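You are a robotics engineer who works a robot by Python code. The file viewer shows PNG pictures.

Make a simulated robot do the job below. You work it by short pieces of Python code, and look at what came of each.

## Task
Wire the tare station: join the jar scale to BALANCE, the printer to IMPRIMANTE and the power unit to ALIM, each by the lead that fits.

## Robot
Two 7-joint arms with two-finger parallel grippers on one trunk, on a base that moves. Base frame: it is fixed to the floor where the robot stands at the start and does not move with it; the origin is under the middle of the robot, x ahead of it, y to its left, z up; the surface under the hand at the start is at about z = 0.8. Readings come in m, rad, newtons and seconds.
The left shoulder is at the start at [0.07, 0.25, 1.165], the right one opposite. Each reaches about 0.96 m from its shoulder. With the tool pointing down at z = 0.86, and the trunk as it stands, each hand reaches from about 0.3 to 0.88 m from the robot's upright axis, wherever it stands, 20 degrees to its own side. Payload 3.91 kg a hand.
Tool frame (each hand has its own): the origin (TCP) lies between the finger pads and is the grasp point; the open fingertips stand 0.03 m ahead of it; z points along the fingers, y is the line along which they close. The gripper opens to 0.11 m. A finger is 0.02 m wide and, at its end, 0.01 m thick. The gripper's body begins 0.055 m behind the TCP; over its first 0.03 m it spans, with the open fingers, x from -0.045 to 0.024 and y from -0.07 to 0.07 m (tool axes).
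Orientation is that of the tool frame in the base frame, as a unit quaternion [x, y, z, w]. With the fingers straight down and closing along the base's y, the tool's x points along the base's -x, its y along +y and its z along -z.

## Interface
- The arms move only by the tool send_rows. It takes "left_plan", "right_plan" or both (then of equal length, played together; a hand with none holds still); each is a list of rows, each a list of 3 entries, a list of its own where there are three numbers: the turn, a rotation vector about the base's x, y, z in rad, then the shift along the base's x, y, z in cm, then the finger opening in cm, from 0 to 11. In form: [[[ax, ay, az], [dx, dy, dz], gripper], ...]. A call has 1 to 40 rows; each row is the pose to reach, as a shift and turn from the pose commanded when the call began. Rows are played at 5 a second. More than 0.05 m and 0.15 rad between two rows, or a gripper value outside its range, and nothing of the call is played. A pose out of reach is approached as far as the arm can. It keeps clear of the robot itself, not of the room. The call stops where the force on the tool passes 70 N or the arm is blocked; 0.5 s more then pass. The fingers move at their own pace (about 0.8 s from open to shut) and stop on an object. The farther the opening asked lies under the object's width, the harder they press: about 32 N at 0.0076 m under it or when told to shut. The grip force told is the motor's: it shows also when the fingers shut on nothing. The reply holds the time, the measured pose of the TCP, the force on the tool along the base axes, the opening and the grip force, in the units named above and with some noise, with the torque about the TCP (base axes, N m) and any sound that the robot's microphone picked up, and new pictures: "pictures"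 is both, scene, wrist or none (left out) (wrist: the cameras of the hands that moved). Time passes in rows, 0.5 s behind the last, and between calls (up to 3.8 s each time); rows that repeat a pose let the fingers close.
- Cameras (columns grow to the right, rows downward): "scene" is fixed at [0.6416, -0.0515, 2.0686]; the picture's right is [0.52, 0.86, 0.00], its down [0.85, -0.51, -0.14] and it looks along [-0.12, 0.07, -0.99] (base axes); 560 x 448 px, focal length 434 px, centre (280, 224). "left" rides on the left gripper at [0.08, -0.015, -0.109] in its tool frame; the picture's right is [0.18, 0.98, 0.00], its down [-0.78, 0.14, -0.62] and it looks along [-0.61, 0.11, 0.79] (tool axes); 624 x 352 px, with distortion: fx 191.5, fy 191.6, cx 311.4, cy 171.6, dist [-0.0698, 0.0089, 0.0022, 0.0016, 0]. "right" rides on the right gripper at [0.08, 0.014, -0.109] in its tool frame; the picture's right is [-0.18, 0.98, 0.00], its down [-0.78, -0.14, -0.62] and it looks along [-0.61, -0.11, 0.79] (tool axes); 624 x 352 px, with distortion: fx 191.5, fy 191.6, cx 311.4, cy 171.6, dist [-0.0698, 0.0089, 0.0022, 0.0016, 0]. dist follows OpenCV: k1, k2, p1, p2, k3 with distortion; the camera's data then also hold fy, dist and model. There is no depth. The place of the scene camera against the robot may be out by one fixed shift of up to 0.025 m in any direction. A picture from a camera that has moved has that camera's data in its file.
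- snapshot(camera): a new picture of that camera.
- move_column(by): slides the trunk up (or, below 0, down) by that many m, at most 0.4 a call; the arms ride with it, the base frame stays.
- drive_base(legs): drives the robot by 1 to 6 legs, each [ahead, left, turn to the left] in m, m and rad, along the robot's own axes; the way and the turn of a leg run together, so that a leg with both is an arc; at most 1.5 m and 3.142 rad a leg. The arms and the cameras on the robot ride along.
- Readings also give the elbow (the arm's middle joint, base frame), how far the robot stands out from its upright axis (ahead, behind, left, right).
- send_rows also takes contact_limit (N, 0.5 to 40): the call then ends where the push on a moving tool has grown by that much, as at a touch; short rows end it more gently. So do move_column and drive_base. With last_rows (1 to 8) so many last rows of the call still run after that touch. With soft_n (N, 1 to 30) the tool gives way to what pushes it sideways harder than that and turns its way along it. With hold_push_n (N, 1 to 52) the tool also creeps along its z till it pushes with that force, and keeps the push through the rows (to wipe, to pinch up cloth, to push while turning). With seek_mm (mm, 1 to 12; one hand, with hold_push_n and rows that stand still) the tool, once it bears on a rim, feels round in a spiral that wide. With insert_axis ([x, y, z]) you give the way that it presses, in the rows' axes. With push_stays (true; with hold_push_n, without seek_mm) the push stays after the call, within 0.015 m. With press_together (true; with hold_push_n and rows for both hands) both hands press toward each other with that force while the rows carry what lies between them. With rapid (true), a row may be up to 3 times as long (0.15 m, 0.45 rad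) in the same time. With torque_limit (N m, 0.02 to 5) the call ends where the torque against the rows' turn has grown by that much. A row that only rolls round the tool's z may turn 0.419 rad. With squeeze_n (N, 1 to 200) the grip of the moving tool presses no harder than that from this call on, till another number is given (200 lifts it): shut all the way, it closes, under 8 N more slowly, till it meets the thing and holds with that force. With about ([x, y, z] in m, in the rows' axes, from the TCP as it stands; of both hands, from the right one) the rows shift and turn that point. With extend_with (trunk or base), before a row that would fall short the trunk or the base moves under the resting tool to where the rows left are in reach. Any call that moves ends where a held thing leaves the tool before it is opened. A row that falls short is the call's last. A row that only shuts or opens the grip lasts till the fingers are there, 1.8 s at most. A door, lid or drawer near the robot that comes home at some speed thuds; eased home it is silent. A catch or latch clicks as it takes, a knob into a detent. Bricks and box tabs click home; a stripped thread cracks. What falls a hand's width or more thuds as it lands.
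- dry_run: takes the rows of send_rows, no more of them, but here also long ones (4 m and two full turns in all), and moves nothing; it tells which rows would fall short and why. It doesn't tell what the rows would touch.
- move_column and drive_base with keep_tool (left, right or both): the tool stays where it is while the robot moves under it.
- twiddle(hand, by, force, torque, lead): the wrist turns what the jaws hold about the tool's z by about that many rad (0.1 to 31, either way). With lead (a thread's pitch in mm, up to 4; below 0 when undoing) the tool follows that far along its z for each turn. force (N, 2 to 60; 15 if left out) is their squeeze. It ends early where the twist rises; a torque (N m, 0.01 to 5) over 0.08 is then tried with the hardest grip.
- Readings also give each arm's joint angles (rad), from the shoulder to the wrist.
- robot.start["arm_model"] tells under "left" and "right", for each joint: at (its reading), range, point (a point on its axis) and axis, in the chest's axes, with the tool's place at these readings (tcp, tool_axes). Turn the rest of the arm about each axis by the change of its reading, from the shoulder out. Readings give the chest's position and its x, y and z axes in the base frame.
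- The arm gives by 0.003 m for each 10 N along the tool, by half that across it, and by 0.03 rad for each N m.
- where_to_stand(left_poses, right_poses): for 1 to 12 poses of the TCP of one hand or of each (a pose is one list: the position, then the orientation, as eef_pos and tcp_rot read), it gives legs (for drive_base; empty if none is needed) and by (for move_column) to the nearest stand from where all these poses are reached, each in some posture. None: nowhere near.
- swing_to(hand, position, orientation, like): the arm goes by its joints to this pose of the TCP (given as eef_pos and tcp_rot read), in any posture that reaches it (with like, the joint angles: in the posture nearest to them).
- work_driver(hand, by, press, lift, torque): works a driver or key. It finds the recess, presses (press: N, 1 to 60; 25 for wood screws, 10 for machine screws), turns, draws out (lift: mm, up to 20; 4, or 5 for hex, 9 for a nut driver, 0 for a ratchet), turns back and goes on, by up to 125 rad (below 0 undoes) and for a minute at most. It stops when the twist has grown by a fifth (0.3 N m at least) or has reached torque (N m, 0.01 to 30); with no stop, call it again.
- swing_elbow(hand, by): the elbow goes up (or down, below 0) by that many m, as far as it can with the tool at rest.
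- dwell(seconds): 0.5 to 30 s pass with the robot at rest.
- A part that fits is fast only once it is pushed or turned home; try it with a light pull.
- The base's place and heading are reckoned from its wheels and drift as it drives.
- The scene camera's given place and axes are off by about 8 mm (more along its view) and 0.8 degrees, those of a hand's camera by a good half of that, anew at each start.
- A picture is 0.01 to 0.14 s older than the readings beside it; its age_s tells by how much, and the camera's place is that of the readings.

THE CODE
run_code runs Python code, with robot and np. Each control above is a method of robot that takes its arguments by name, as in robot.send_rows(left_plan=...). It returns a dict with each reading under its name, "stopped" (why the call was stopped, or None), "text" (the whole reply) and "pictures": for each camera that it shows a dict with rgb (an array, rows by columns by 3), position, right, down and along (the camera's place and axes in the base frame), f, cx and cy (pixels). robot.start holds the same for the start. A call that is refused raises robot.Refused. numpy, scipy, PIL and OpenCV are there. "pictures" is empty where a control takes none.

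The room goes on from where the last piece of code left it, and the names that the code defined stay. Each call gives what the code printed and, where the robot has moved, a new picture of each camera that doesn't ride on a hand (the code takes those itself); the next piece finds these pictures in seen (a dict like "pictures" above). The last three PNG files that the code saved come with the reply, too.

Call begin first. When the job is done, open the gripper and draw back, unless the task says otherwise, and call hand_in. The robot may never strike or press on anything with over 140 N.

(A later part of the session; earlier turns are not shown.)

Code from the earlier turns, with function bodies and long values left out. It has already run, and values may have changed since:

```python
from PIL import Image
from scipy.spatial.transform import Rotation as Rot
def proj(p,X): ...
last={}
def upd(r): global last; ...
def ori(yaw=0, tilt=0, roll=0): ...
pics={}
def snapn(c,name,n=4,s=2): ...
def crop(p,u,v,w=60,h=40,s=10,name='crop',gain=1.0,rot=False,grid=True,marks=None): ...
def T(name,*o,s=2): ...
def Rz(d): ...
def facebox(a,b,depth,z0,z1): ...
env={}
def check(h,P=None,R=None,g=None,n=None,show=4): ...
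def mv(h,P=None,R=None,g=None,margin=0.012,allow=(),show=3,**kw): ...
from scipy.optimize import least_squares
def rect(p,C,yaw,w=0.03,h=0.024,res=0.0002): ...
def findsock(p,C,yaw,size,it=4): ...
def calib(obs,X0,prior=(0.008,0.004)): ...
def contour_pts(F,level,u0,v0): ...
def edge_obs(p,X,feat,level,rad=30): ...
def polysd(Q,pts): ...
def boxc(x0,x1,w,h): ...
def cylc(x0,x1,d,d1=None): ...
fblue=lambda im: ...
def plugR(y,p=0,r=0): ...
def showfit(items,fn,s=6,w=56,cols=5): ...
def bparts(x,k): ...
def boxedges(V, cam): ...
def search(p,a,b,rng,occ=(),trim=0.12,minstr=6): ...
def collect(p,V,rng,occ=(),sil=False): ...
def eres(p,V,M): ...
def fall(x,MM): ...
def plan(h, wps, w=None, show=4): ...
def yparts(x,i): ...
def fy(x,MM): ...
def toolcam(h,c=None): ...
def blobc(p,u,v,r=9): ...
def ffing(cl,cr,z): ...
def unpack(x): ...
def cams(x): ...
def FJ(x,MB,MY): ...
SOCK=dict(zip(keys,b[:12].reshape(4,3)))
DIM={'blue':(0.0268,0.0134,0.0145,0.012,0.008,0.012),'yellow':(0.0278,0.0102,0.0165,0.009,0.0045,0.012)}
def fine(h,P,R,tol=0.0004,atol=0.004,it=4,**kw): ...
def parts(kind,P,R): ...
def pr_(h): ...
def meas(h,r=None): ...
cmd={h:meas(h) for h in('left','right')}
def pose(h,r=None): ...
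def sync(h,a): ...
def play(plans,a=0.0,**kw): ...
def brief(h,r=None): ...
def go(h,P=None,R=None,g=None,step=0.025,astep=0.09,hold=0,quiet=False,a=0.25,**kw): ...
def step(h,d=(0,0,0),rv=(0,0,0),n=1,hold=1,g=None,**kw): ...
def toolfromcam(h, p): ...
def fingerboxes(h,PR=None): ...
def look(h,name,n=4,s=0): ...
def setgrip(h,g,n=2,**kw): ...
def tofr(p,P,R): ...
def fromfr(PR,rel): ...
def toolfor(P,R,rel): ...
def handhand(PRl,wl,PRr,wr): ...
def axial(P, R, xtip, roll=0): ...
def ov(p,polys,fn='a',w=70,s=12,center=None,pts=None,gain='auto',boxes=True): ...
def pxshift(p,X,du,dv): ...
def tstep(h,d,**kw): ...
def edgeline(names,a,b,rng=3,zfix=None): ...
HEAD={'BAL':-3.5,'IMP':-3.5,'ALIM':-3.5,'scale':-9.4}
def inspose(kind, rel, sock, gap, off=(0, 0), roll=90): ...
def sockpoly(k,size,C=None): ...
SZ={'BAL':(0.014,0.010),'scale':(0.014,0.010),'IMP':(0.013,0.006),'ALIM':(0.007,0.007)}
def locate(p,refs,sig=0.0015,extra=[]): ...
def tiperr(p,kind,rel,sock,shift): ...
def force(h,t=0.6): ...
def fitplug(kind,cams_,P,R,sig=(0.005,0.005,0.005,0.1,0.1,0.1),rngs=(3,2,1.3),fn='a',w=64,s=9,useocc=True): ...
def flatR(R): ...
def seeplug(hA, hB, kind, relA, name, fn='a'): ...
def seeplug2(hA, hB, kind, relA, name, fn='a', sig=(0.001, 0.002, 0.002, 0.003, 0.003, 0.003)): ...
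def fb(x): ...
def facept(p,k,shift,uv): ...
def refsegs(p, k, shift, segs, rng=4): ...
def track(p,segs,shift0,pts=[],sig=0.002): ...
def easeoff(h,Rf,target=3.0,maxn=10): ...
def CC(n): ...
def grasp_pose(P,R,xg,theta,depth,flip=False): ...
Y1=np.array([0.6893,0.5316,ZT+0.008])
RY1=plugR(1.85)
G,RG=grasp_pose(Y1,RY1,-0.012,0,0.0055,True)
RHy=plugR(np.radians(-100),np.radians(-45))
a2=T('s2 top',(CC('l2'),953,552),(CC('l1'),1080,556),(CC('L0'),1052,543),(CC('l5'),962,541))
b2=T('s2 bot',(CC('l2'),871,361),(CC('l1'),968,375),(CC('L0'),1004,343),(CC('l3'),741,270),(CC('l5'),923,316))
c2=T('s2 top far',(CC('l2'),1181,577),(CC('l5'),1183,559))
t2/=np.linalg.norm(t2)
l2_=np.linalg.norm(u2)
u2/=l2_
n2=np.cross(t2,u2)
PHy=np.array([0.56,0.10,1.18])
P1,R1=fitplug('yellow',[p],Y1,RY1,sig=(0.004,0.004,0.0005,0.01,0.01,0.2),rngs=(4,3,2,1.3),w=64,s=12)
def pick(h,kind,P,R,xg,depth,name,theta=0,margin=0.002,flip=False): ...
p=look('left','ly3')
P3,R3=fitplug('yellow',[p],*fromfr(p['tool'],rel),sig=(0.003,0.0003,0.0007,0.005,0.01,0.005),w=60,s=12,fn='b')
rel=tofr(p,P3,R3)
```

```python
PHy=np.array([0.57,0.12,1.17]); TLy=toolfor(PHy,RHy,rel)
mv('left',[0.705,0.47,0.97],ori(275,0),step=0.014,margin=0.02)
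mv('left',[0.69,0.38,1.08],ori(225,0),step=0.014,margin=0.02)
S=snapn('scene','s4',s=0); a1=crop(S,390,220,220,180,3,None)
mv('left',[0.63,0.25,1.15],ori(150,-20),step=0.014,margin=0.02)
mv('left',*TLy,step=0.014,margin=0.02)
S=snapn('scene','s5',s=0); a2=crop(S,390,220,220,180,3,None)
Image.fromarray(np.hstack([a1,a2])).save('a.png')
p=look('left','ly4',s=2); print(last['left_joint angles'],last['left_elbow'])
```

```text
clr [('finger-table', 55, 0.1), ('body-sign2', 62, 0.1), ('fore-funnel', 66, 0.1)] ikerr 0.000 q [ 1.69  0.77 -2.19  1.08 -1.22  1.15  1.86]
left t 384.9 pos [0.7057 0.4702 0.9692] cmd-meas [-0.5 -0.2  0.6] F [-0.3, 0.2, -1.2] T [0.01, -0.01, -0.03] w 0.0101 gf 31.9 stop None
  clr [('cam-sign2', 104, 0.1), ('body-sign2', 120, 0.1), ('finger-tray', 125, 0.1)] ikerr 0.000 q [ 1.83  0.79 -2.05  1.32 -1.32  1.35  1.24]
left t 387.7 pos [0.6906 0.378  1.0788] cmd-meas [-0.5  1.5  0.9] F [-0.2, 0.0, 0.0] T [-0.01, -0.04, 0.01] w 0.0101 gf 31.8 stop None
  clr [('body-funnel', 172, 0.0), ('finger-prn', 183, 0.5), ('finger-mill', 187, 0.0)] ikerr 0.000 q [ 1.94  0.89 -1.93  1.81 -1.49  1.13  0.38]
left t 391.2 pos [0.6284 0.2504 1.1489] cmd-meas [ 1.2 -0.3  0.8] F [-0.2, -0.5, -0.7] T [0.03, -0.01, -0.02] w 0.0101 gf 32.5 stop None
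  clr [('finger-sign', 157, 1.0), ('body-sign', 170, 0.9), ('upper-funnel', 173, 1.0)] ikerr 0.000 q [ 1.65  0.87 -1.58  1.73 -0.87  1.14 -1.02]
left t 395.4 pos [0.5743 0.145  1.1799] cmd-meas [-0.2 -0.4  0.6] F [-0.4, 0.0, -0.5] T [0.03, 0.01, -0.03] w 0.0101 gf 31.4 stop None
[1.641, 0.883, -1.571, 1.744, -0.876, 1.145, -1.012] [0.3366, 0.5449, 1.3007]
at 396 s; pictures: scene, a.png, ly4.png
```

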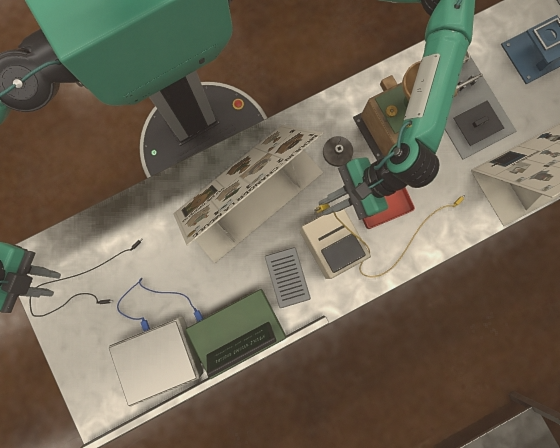

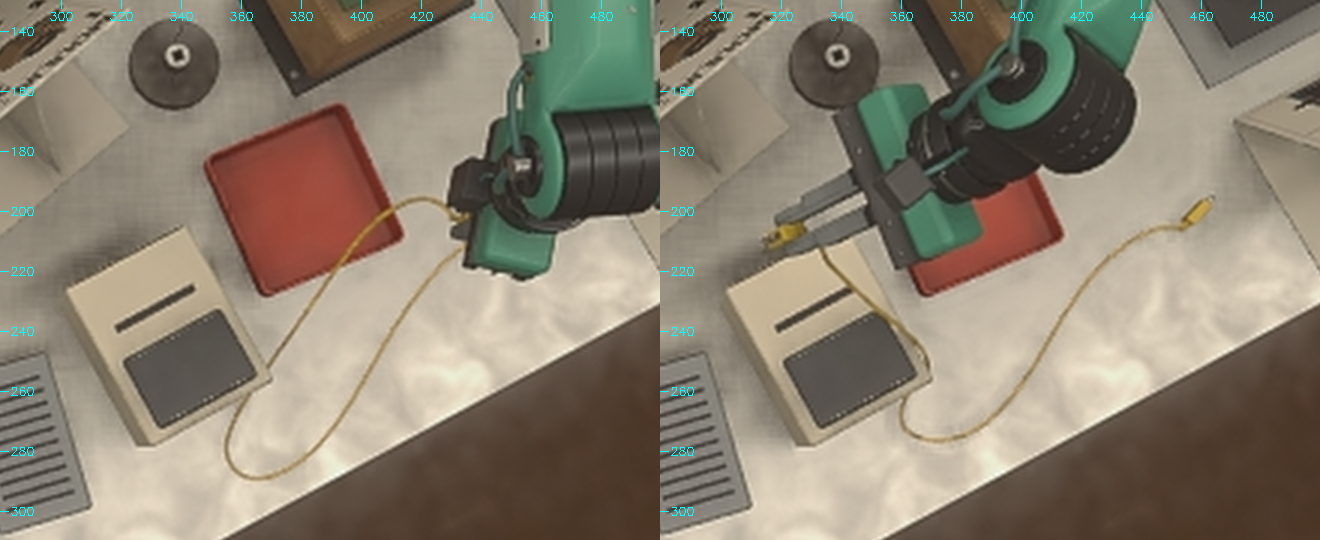

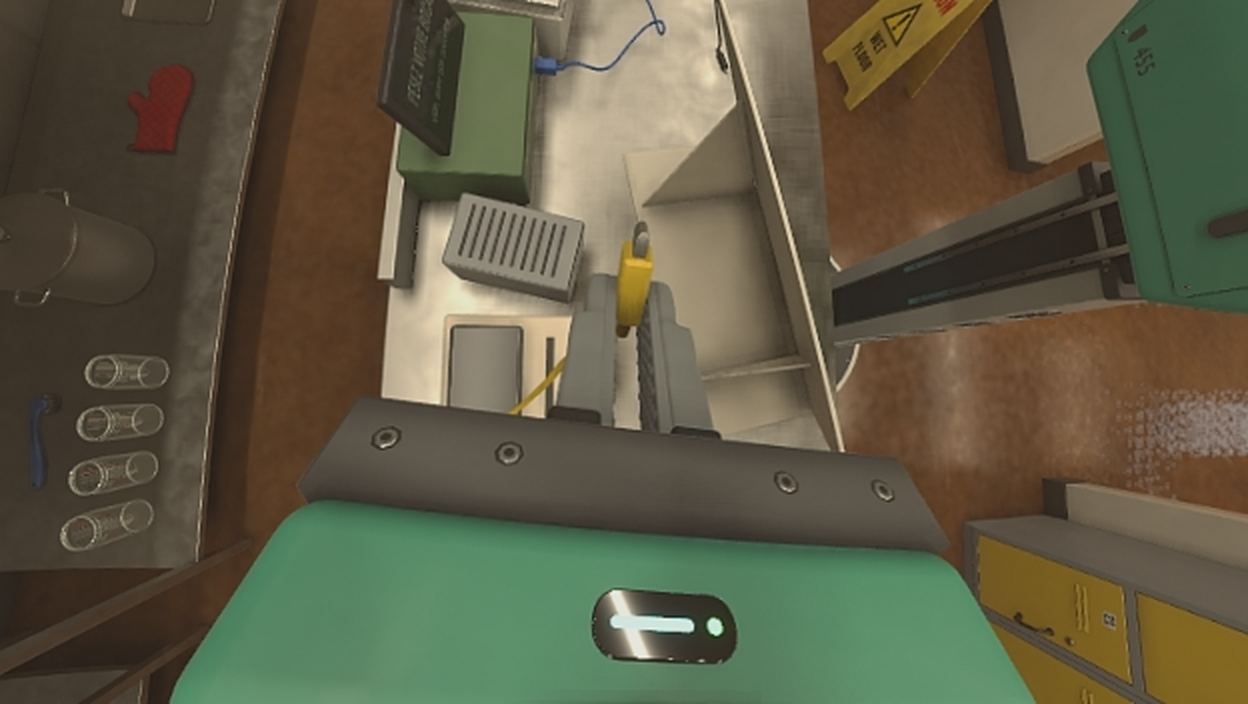

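```python
mv('right',[0.5,-0.15,1.28],ori(60,20),g=2.6)
mv('right',*axial(PHy,RHy,0.06,180),step=0.015)
print(handhand(cmd['left'],0.01,axial(PHy,RHy,0.005,180),0.026))
mv('right',*axial(PHy,RHy,0.024,180),step=0.01,hold=1); print(last['right_joint angles'],last['right_elbow'])
rr=seeplug('left','right','yellow',rel,'ry1')
```

```text
clr [('finger-sign', 172, 0.8), ('finger-gusset', 242, 1.0), ('body-sign', 252, 0.9)] ikerr 0.000 q [ 1.36  0.67 -0.77  2.04  1.62 -1.9   0.26]
right t 399.4 pos [ 0.5008 -0.1493  1.2817] cmd-meas [-0.6 -0.5 -1.3] F [0.5, 0.7, -0.1] T [0.0, 0.01, -0.03] w 0.0262 gf 0.1 stop None
  clr [('cam-sign', 166, 1.0), ('fore-sign', 167, 1.0), ('finger-sign', 170, 0.6)] ikerr 0.000 q [ 1.33  0.4  -1.02  1.82  1.5  -1.27 -0.06]
right t 403.6 pos [0.5613 0.0577 1.2352] cmd-meas [-1.8 -0.3 -1.2] F [-0.2, -0.6, 0.7] T [-0.01, 0.01, 0.02] w 0.0262 gf 0.0 stop None
[('finger/finger', 6), ('body/finger', 70), ('cam/body', 80), ('body/body', 84)]
  clr [('fore-sign', 142, 1.0), ('cam-sign', 145, 1.0), ('finger-sign', 160, 1.0)] ikerr 0.000 q [ 1.29  0.36 -1.05  1.8   1.44 -1.24 -0.06]
right t 404.9 pos [0.5629 0.0839 1.2088] cmd-meas [ 0.4 -1.1 -0.5] F [0.6, 0.2, 0.4] T [-0.02, 0.04, -0.02] w 0.0262 gf 0.1 stop None
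[1.299, 0.347, -1.056, 1.799, 1.433, -1.244, -0.049] [0.4391, -0.3693, 1.1845]
fit d(mm) [ 0.1 -0.5  1. ] rot [ 0. -0. -0.] n [39] rms px 0.51
plug in right [-0.0008  0.0003  0.054 ]
at 405 s; pictures: scene, a.png
```

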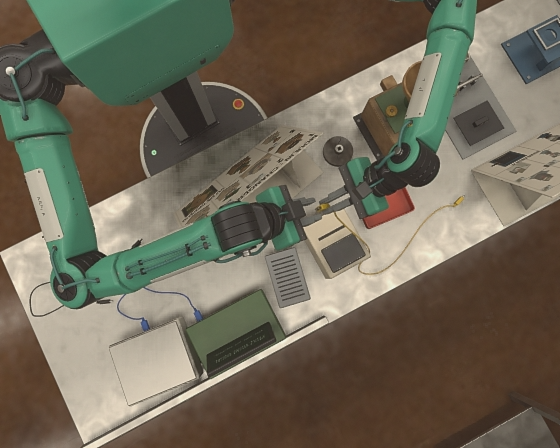

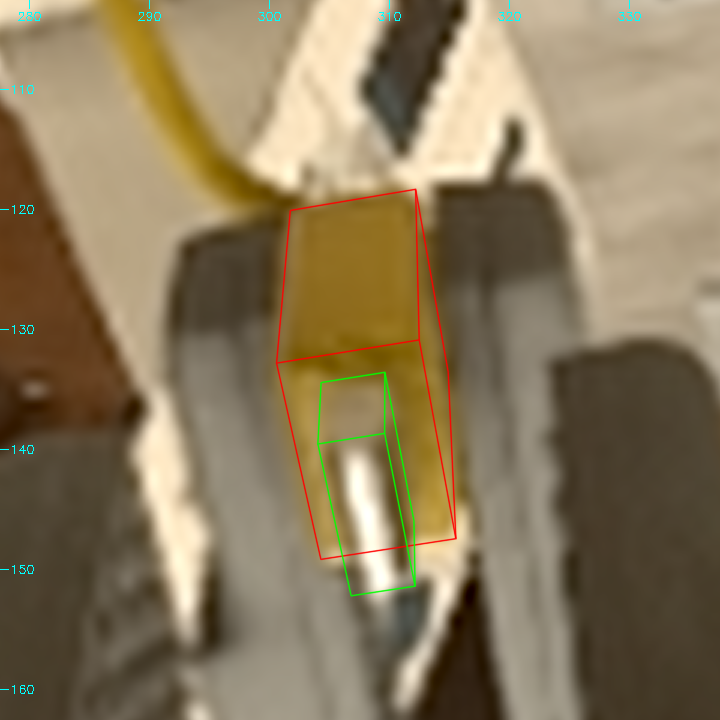

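```python
tstep('right',rr[0]-[0,0,0.035],n=5,hold=1,contact_limit=4); brief('right')
rr=seeplug('left','right','yellow',rel,'ry2')
tstep('right',(rr[0]-[0,0,0.035])*[0.6,0.8,0.5],hold=1)
setgrip('right',1.5,2); setgrip('right',0,4); brief('right');brief('left')
assert last['right_width']>0.008
setgrip('left',3.6,4); brief('right')
relA=(np.array([0,0,0.035]),rr[1])
PHe,_=fromfr(cmd['left'],rel)
TLg=grasp_pose(PHe,RHy,-0.0115,5,0.0055,True); TLb=(TLg[0]+RHy.apply([-0.006,0,0]),TLg[1])
step('left',RHy.apply([-0.006,0,0]),n=2,contact_limit=5)
mv('left',*TLb,step=0.006,astep=0.07,a=0)
P0,R0_=cmd['right']; ax=RHy.apply([1,0,0])
mv('right',P0,Rot.from_rotvec(ax*np.pi/2)*R0_,a=0,hold=1); check('right')
pl=look('left','ly5',s=2)
Pp,Rp=fromfr(cmd['right'],relA); dd=pl['tool'][0]-cmd['left'][0]; Pp=Pp+dd
pa=parts('yellow',Pp,Rp); fbx=fingerboxes('right',(cmd['right'][0]+dd,cmd['right'][1]))
ov(pl,[pa[0],fbx[0],fbx[2]],'b',w=70,s=12); print(tofr(pl,Pp,Rp)[0])
```

```text
right t 406.8 pos [0.5661 0.0979 1.1965] cmd-meas [-0.7 -1.3 -1. ] F [0.3, 0.0, 0.1] T [0.02, 0.01, -0.01] w 0.0262 gf 0.0 stop None
fit d(mm) [ 0.1 -0.7  1.1] rot [ 0. -0. -0.] n [49] rms px 0.46
plug in right [0.     0.0001 0.0351]
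right t 409.9 pos [0.5654 0.0969 1.1962] cmd-meas [-0.1 -0.3 -0.8] F [1.1, 1.5, 0.1] T [0.03, -0.04, 0.0] w 0.0096 gf 31.9 stop None
left t 409.9 pos [0.5733 0.1473 1.1795] cmd-meas [ 0.8 -2.7  1. ] F [-0.6, -0.8, 0.2] T [0.0, 0.02, 0.0] w 0.01 gf 32.2 stop None
right t 411.9 pos [0.5652 0.0966 1.1962] cmd-meas [ 0.1  0.  -0.8] F [-0.1, 0.6, -0.7] T [0.01, 0.02, 0.0] w 0.0095 gf 32.1 stop None
  clr [('finger-sign', 144, 1.0), ('upper-funnel', 160, 1.0), ('body-sign', 162, 1.0)] ikerr 0.000 q [ 1.61  0.9  -1.57  1.73 -0.8   1.1  -1.09]
left t 413.8 pos [0.5751 0.1524 1.1738] cmd-meas [ 0.4 -1.6 -0.6] F [-0.1, 0.9, -0.4] T [-0.01, 0.03, 0.0] w 0.0359 gf 0.1 stop None
  clr [('fore-sign', 129, 0.0), ('cam-sign', 137, 0.0), ('body-sign', 141, 0.9)] ikerr 0.000 q [ 1.34  0.35 -1.14  1.77  1.45 -1.16 -1.62]
right t 418.1 pos [0.5652 0.0974 1.1951] cmd-meas [ 0.1 -0.8  0.3] F [0.1, -0.2, 0.2] T [-0.03, 0.03, 0.02] w 0.0096 gf 32.3 stop None
  clr [('fore-sign', 142, 1.0), ('body-sign', 143, 1.0), ('finger-sign', 160, 1.0), ('upper-sign', 168, 1.0)] ikerr 0.000 q [ 1.33  0.35 -1.13  1.77  1.44 -1.17 -1.62]
[0.0176 0.0005 0.0249]
at 419 s; pictures: scene, a.png, ly5.png, b.png
```

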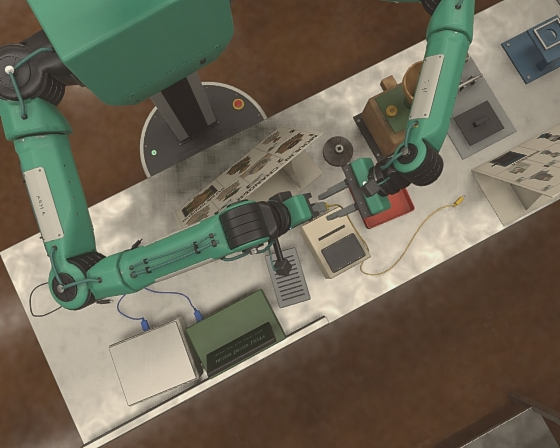

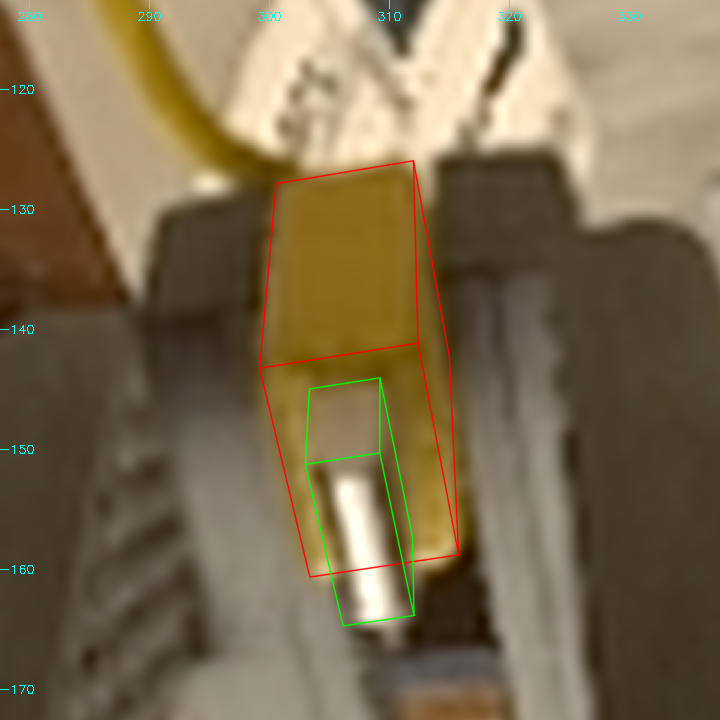

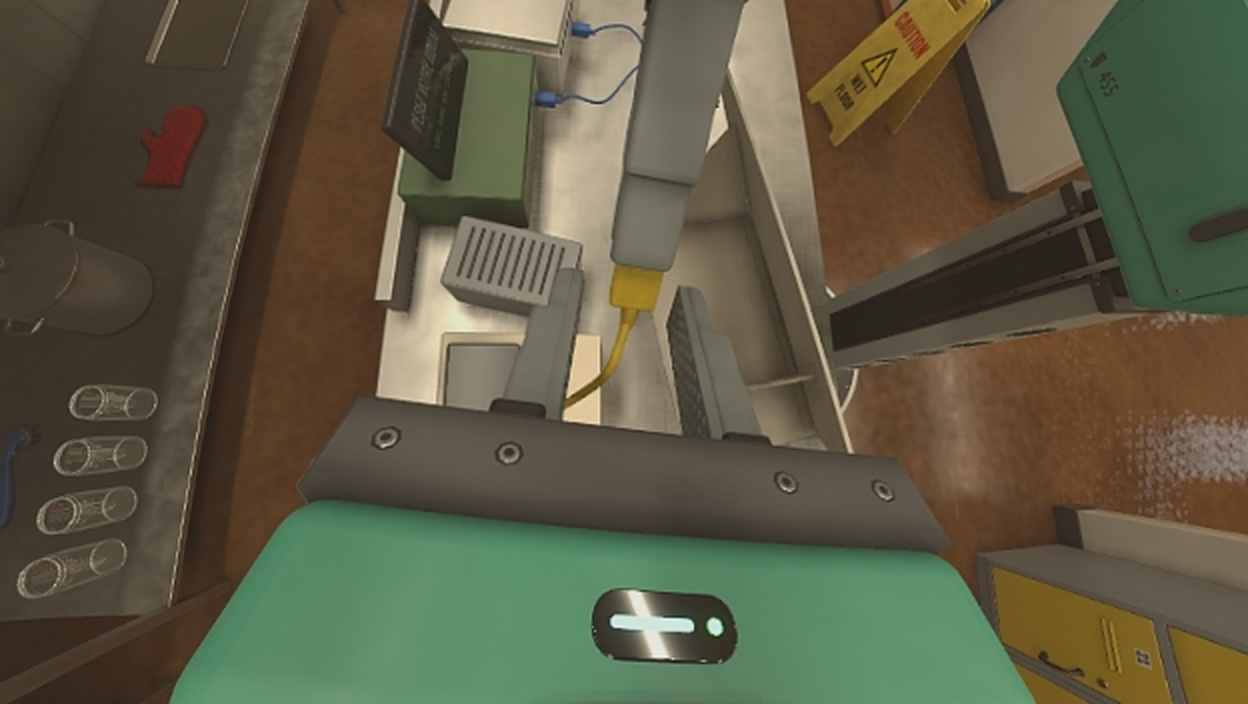

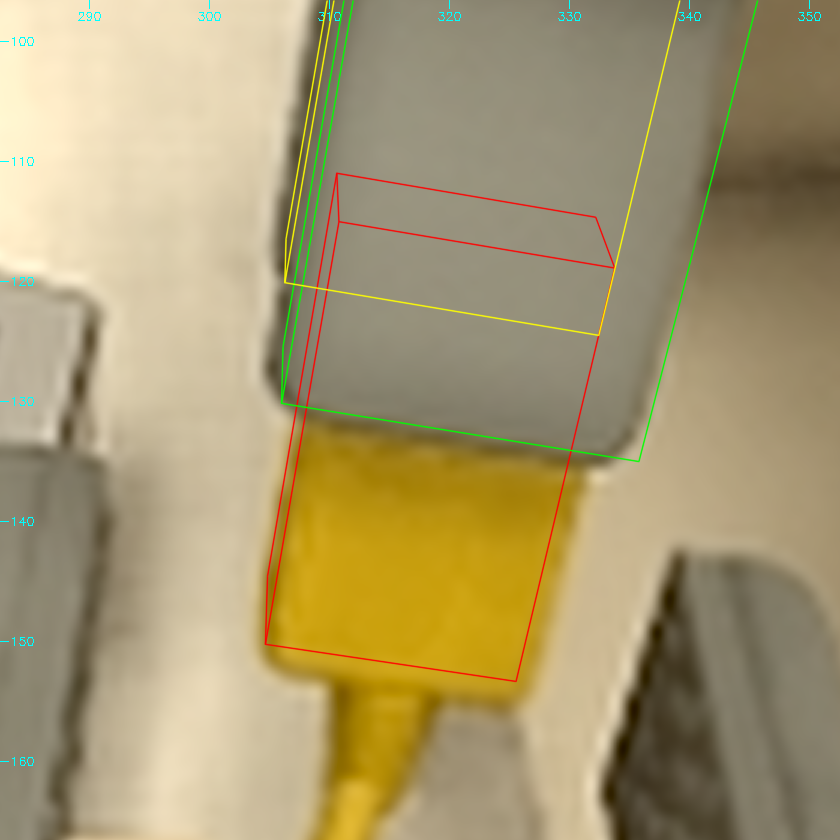

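```python
step('left',RHy.apply([0.005,0,0]),n=2,hold=1,contact_limit=4)
tstep('left',[0,0.0006,0])
setgrip('left',2.2,2); setgrip('left',0,4); brief('left');brief('right')
assert last['left_width']>0.013
setgrip('right',3.0,4); brief('left')
tstep('right',[0,0,-0.022],n=4,contact_limit=5)
pl=look('left','ly6'); prr=look('right','ry3')
relP=(np.array([0.0115,0,0.0255]),TLg[1].inv()*RHy*Rot.from_euler('x',90,degrees=True))
Pp,Rp=fromfr(pl['tool'],relP); pa=parts('yellow',Pp,Rp)
ov(pl,[pa[0],pa[2]],'a',w=70,s=12)
ov(prr,[pa[0],pa[2],pl['occ'][0],pl['occ'][2]],'b',w=60,s=14)
```

```text
left t 422.5 pos [0.575  0.148  1.1764] cmd-meas [-0.8 -0.6  0.3] F [-2.5, 1.2, 0.4] T [-0.01, -0.01, -0.06] w 0.0169 gf 32.0 stop None
right t 422.5 pos [0.5656 0.0971 1.1952] cmd-meas [-0.3 -0.5  0.2] F [1.6, -0.9, 0.6] T [0.0, 0.0, -0.06] w 0.0095 gf 32.1 stop None
left t 423.9 pos [0.5737 0.1482 1.1783] cmd-meas [ 0.5 -0.8 -1.6] F [0.3, 0.1, 0.2] T [-0.02, 0.0, 0.03] w 0.0169 gf 32.1 stop None
at 426 s; pictures: scene, a.png, b.png
```

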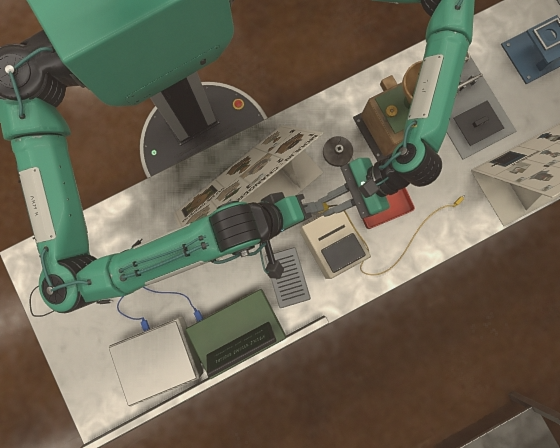

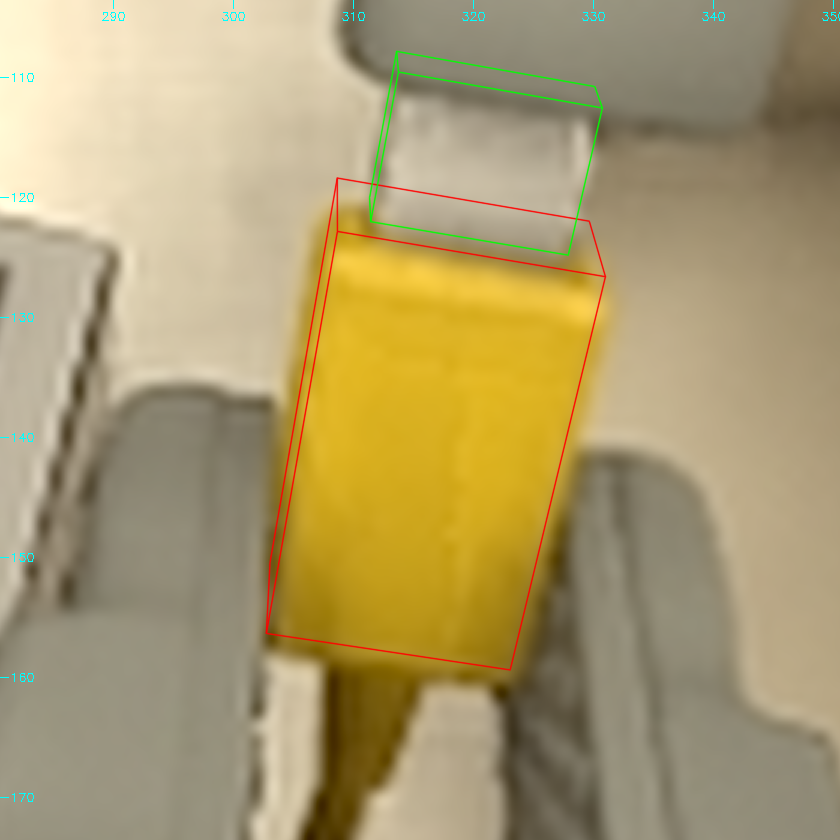

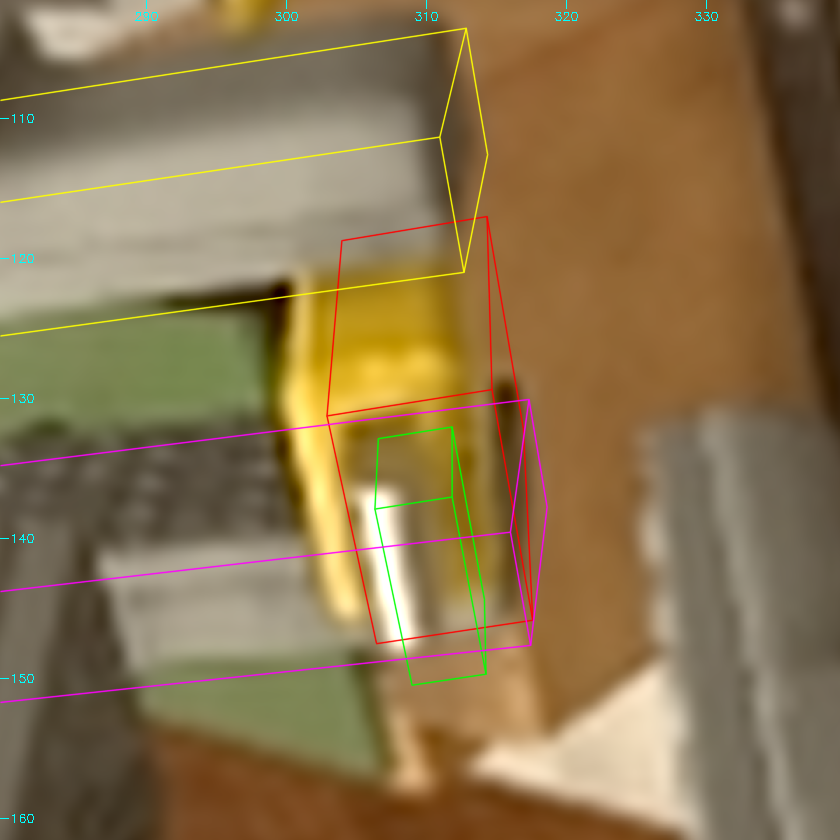

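```python
DIM['yellow']=(0.0268,0.010,0.017,0.009,0.0045,0.012)
tstep('right',[0,0,-0.012],n=2); setgrip('right',6,3)
pl=look('left','ly6'); prr=look('right','ry3')
def jointfit(kind,pA,pB,rel0,hA,fn='b'):
    w=last[hA+'_width']/2+0.001
    FB=[np.array([[x_,s_*y_,z_] for x_ in(-0.0097,0.0097) for y_ in (w,w+0.0088) for z_ in (-0.02,0.030)]) for s_ in(-1,1)]
    x=np.zeros(7)
    def geo(x):
        rel=(rel0[0]+x[:3],Rot.from_rotvec([0,x[6],0])*rel0[1]); TA=pA['tool']; TB=(TA[0]+x[3:6],TA[1])
        return rel,parts(kind,*fromfr(TA,rel)),parts(kind,*fromfr(TB,rel)),[TB[0]+TB[1].apply(f_) for f_ in FB]
    for g in (3.5,2.5,1.5,1.2):
        rel,a,b,fb_=geo(x); near=int(np.argmin([np.linalg.norm(f_.mean(0)-pB['position']) for f_ in fb_]))
        MA=collect(pA,a[0],g,[proj(pA,a[1]),proj(pA,a[2])]); MB=collect(pB,b[0],g,[proj(pB,fb_[near]),proj(pB,b[2])])
        MF=[collect(pB,f_,g,[proj(pB,b[0])] if i!=near else [],sil=True) for i,f_ in enumerate(fb_)]
        def fun(x):
            rel,a,b,fb_=geo(x); e=np.concatenate([eres(pA,a[0],MA),eres(pB,b[0],MB)]+[eres(pB,f_,M) for f_,M in zip(fb_,MF)])/0.5
            return np.r_[0.5*np.sign(e)*np.sqrt(np.log1p(e*e)),x/[0.002,0.0002,0.002,0.0015,0.0015,0.0015,0.008]]
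        x=least_squares(fun,x,x_scale=0.001).x
    rel,a,b,fb_=geo(x); print('joint',(x[:6]*1000).round(1),x[6].round(3),rel[0])
    Image.fromarray(np.hstack([ov(pA,[a[0],a[2]],None,w=64,s=10),ov(pB,[b[0],b[2]]+fb_,None,w=46,s=14)[:640]])).save(fn+'.png')
    return rel
relP=jointfit('yellow',pl,prr,(np.array([0.0108,0,0.0245]),relP[1]),'left')
```

```text
joint [-1.   0.   0.6  1.9  0.2  0.7] -0.001 [0.0098 0.     0.0251]
at 429 s; pictures: scene, b.png
```

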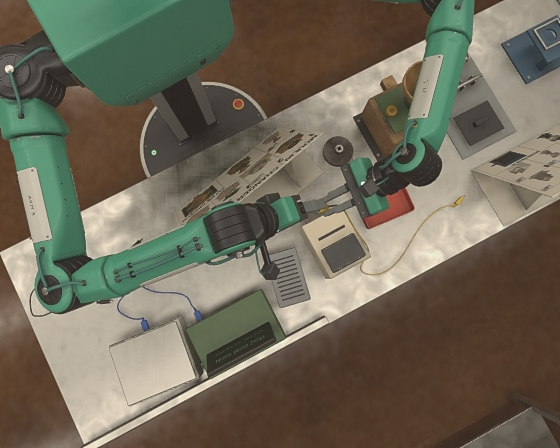

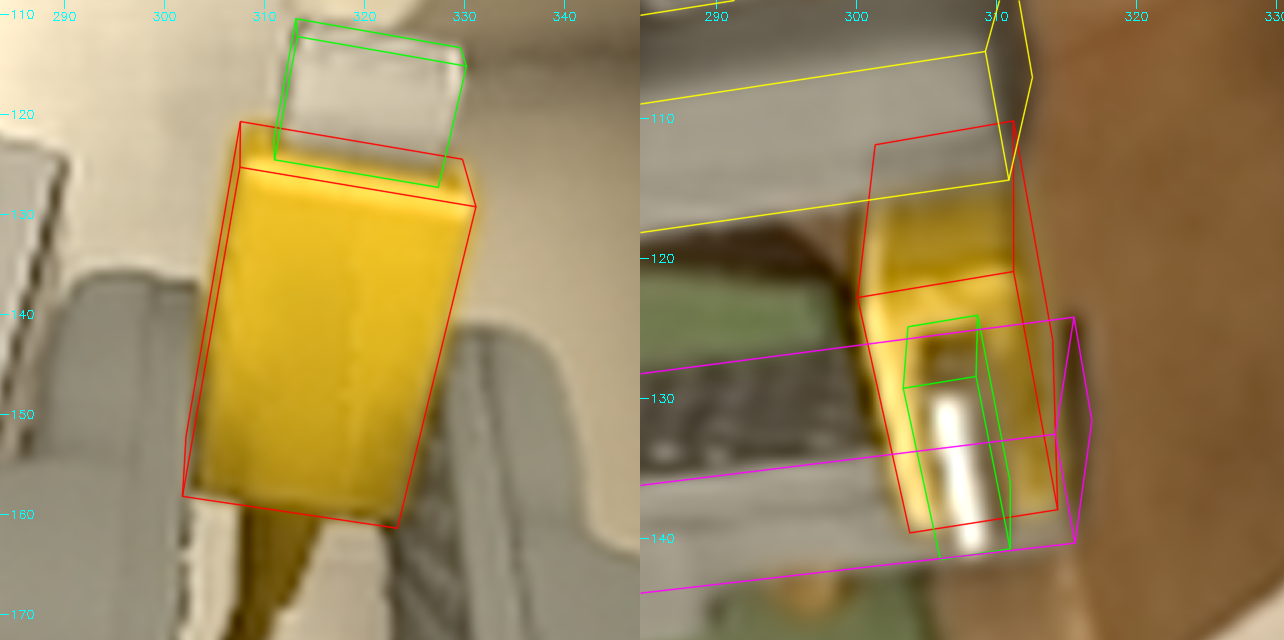

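```python
tstep('right',[0,0,-0.06],n=3)
mv('right',[0.53,-0.16,1.22],ori(70,20),g=3)
TI=inspose('yellow',relP,'prn',0.012); print(TI[0])
wps=[([0.575,0.25,1.12],ori(120,-25)),([0.535,0.26,1.0],ori(165,-8)),([0.515,0.25,0.91],TI[1]),([0.515,0.20,0.885],TI[1]),(TI[0]+[0,0,0.005],TI[1])]
plan('left',wps+[inspose('yellow',relP,'prn',-0.009)])
for P,R in wps[:2]: mv('left',P,R,step=0.012,margin=0.02)
S=snapn('scene','s4',s=0); crop(S,370,220,220,180,4,'a'); print(last['left_joint angles'],last['left_elbow'])
p=look('left','ly7',s=2)
```

```text
clr [('finger-sign', 123, 1.0), ('body-sign', 179, 0.5), ('finger-gusset', 190, 0.9)] ikerr 0.000 q [ 1.48  0.83 -1.11  1.99  1.69 -1.6  -0.05]
right t 435.4 pos [ 0.5296 -0.1599  1.2204] cmd-meas [ 0.3 -0.1 -0.3] F [-0.3, -0.1, 0.7] T [0.01, 0.01, -0.04] w 0.0301 gf 0.1 stop None
[0.5152 0.1543 0.864 ]
[0.575 0.25  1.12 ] [('body-sign', 126, 1.0), ('finger-sign', 149, 1.0), ('upper-funnel', 166, 0.1), ('finger-prn', 168, 1.0)] e0.000 [ 1.91  1.04 -1.92  1.94 -1.35  1.03 -0.21]
[0.535 0.26  1.   ] [('finger-prn', 58, 1.0), ('body-sign', 69, 1.0), ('wrist-sign', 101, 1.0), ('finger-sign', 102, 1.0)] e0.000 [ 1.83  0.91 -2.11  2.02 -1.68  1.11  0.85]
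[0.515 0.25  0.91 ] [('finger-prn', 35, 0.5), ('wrist-sign', 44, 1.0), ('finger-tray', 50, 1.0), ('fore-sign', 52, 1.0)] e0.000 [ 1.67  0.84 -2.17  1.98 -1.82  1.03  1.17]
[0.515 0.2   0.885] [('wrist-sign', 34, 1.0), ('fore-sign', 36, 1.0), ('body-prn', 36, 1.0), ('finger-prn', 37, 1.0)] e0.000 [ 1.6   0.7  -2.15  1.94 -1.87  1.02  1.29]
[0.5152 0.1543 0.869 ] [('wrist-sign', 28, 1.0), ('fore-sign', 28, 1.0), ('body-prn', 29, 1.0), ('finger-prn', 35, 1.0)] e0.000 [ 1.55  0.59 -2.13  1.89 -1.88  1.02  1.37]
[0.5361 0.1534 0.864 ] [('body-prn', 7, 1.0), ('finger-prn', 14, 1.0), ('finger-table', 33, 1.0), ('fore-sign', 37, 0.5)] e0.000 [ 1.54  0.57 -2.12  1.82 -1.85  1.01  1.32]
  clr [('body-sign', 126, 1.0), ('finger-sign', 148, 1.0), ('upper-funnel', 166, 0.1)] ikerr 0.000 q [ 1.91  1.04 -1.92  1.94 -1.35  1.03 -0.21]
left t 437.9 pos [0.5755 0.2499 1.1195] cmd-meas [-0.4  0.1  0.4] F [0.3, -0.1, -0.4] T [0.01, -0.01, 0.01] w 0.0169 gf 31.2 stop None
  clr [('finger-prn', 58, 1.0), ('body-sign', 69, 1.0), ('wrist-sign', 101, 1.0)] ikerr 0.000 q [ 1.83  0.91 -2.1   2.02 -1.68  1.12  0.85]
left t 441.0 pos [0.5354 0.2602 1.0002] cmd-meas [-0.3 -0.1 -0.2] F [-0.3, 0.0, -0.5] T [-0.02, -0.01, -0.02] w 0.0169 gf 32.2 stop None
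[1.829, 0.932, -2.1, 2.032, -1.688, 1.115, 0.841] [0.3162, 0.5619, 1.3189]
at 442 s; pictures: scene, a.png, ly7.png
```

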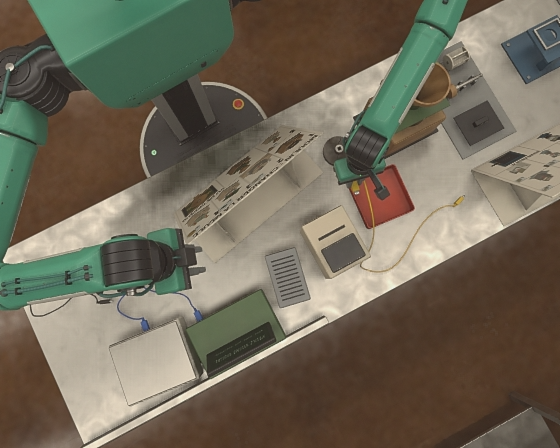

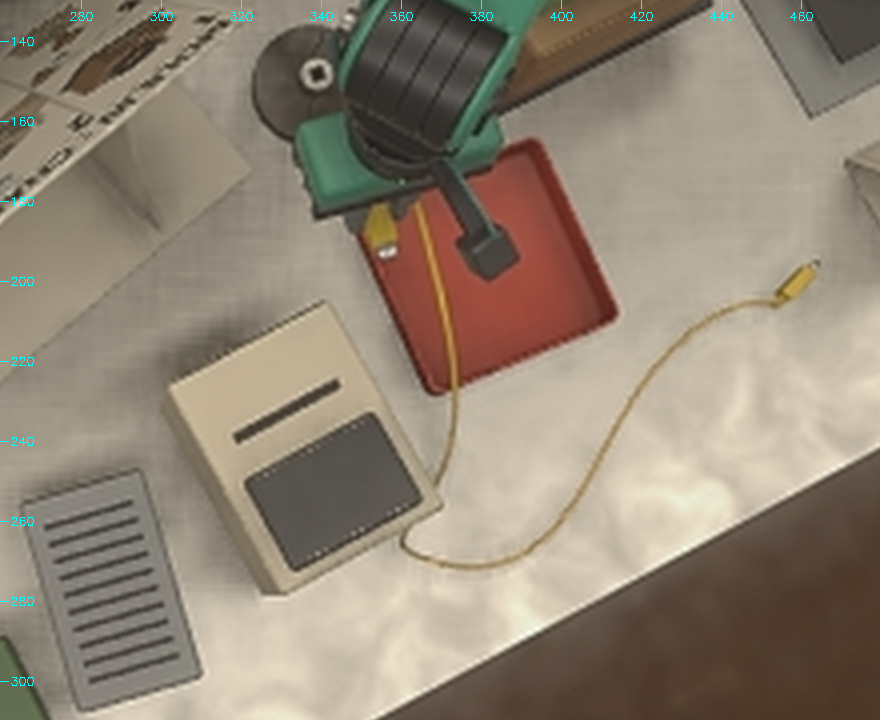

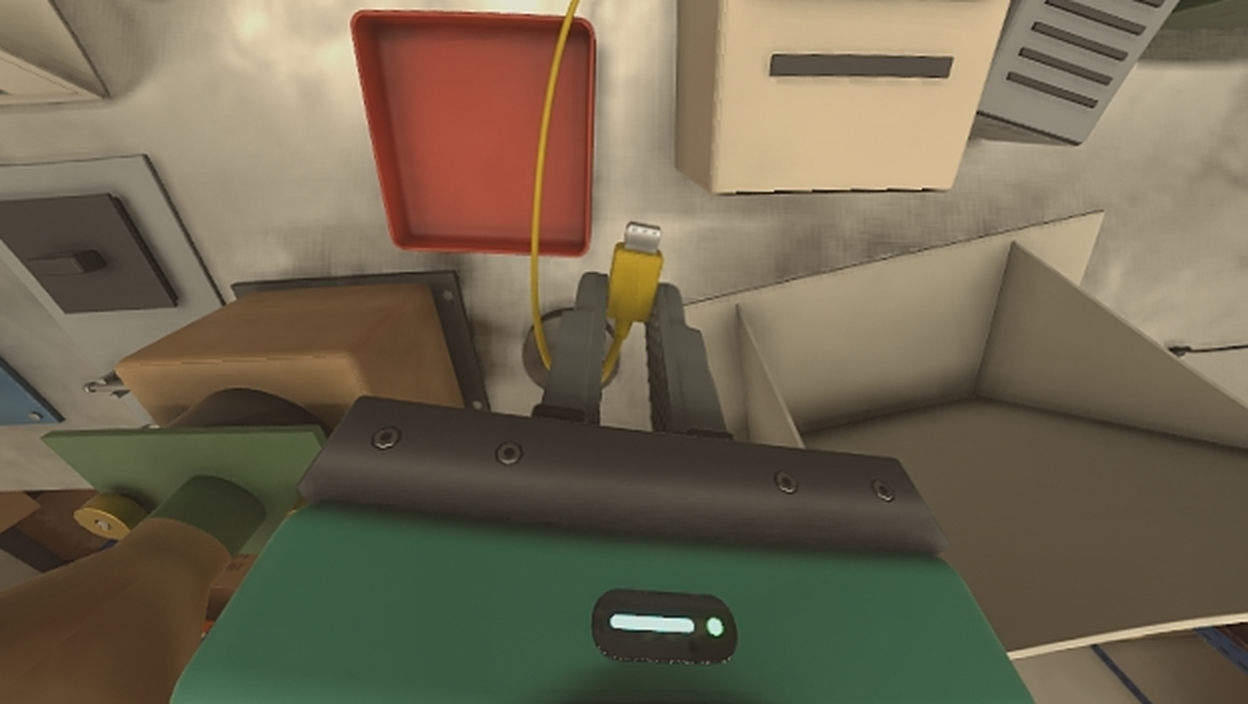

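```python
a1=crop(p,321,121,36,36,16,None); a2=crop(pics['ly6c'],321,121,36,36,16,None)
Image.fromarray(np.hstack([a1,a2])).save('a.png')
ims=[]
for n,k in [('ri8c','IMP'),('ri5c','IMP'),('lk4c','prn')]:
    uv,sz,im=findsock(pics[n],SOCK[k],HEAD[k],SZ[k]); ims.append(crop(pics[n],*uv,26,20,16,None,gain='auto'))
Image.fromarray(np.hstack(ims)).save('b.png')
```

```text
at 442 s; pictures: a.png, b.png
```

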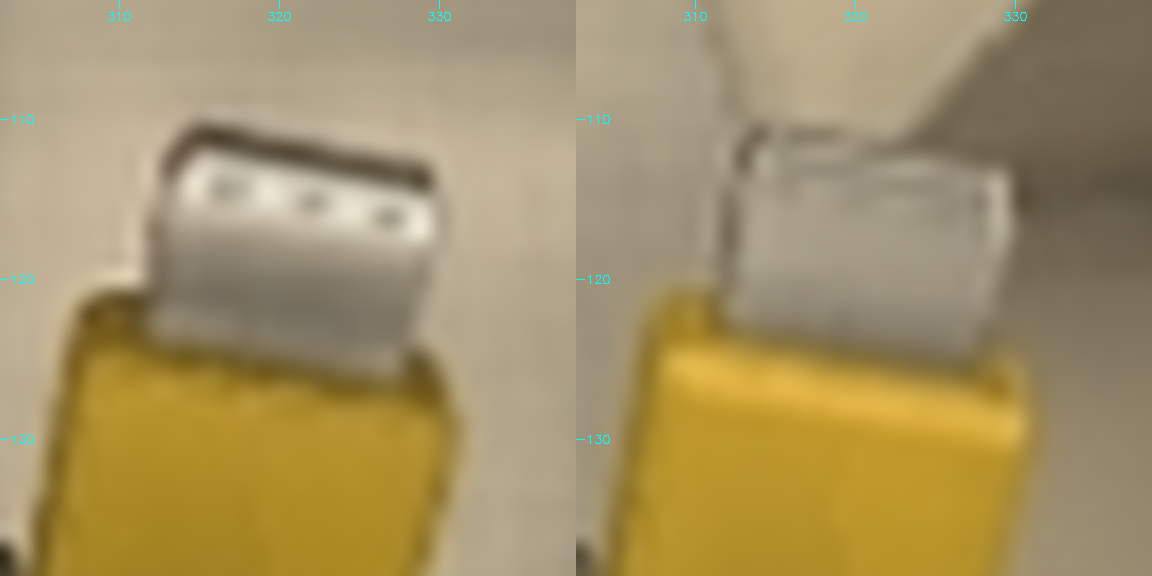

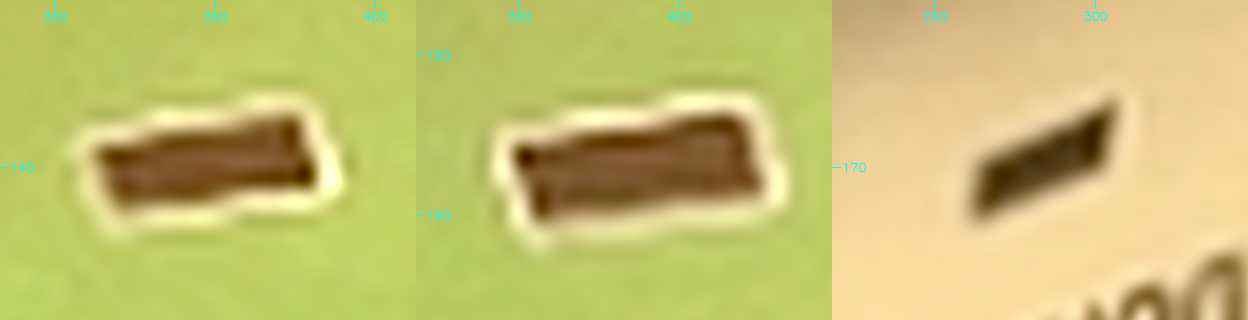

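```python
mv('left',*wps[2],step=0.012,margin=0.02); look('left','lt0')
mv('left',*wps[3],step=0.008,margin=0.015,contact_limit=4); look('left','lt1')
mv('left',*wps[4],step=0.008,margin=0.015,contact_limit=4); p=look('left','lt2',s=2)
print(last['left_joint angles'],last['left_elbow']); check('left',show=6)
```

```text
clr [('finger-prn', 35, 0.5), ('wrist-sign', 44, 1.0), ('finger-tray', 50, 1.0)] ikerr 0.000 q [ 1.66  0.84 -2.15  1.98 -1.82  1.04  1.16]
left t 443.6 pos [0.5139 0.2493 0.9115] cmd-meas [ 0.8  0.5 -1.1] F [-0.2, 0.0, 0.3] T [0.0, 0.0, 0.0] w 0.0169 gf 32.1 stop None
  clr [('wrist-sign', 33, 1.0), ('fore-sign', 36, 1.0), ('body-prn', 36, 1.0)] ikerr 0.000 q [ 1.57  0.71 -2.13  1.93 -1.88  1.03  1.28]
left t 446.7 pos [0.5146 0.1998 0.8856] cmd-meas [ 0.3  0.2 -0.5] F [-0.2, 0.2, -0.5] T [0.03, -0.02, -0.04] w 0.0169 gf 31.8 stop None
  clr [('fore-sign', 28, 1.0), ('wrist-sign', 28, 1.0), ('body-prn', 29, 1.0)] ikerr 0.000 q [ 1.52  0.6  -2.1   1.88 -1.9   1.04  1.36]
left t 449.6 pos [0.5158 0.1535 0.8688] cmd-meas [-0.5  0.6  0.1] F [0.0, 0.1, 0.2] T [-0.02, 0.0, 0.02] w 0.0169 gf 31.4 stop None
[1.517, 0.607, -2.096, 1.887, -1.908, 1.038, 1.358] [0.4059, 0.4629, 1.2452]
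  clr [('wrist-sign', 28, 1.0), ('fore-sign', 28, 1.0), ('body-prn', 28, 1.0), ('finger-prn', 35, 1.0), ('finger-table', 38, 1.0), ('body-gusset', 50, 1.0)] ikerr 0.000 q [ 1.52  0.6  -2.1   1.88 -1.9   1.04  1.35]
at 450 s; pictures: scene, lt2.png
```

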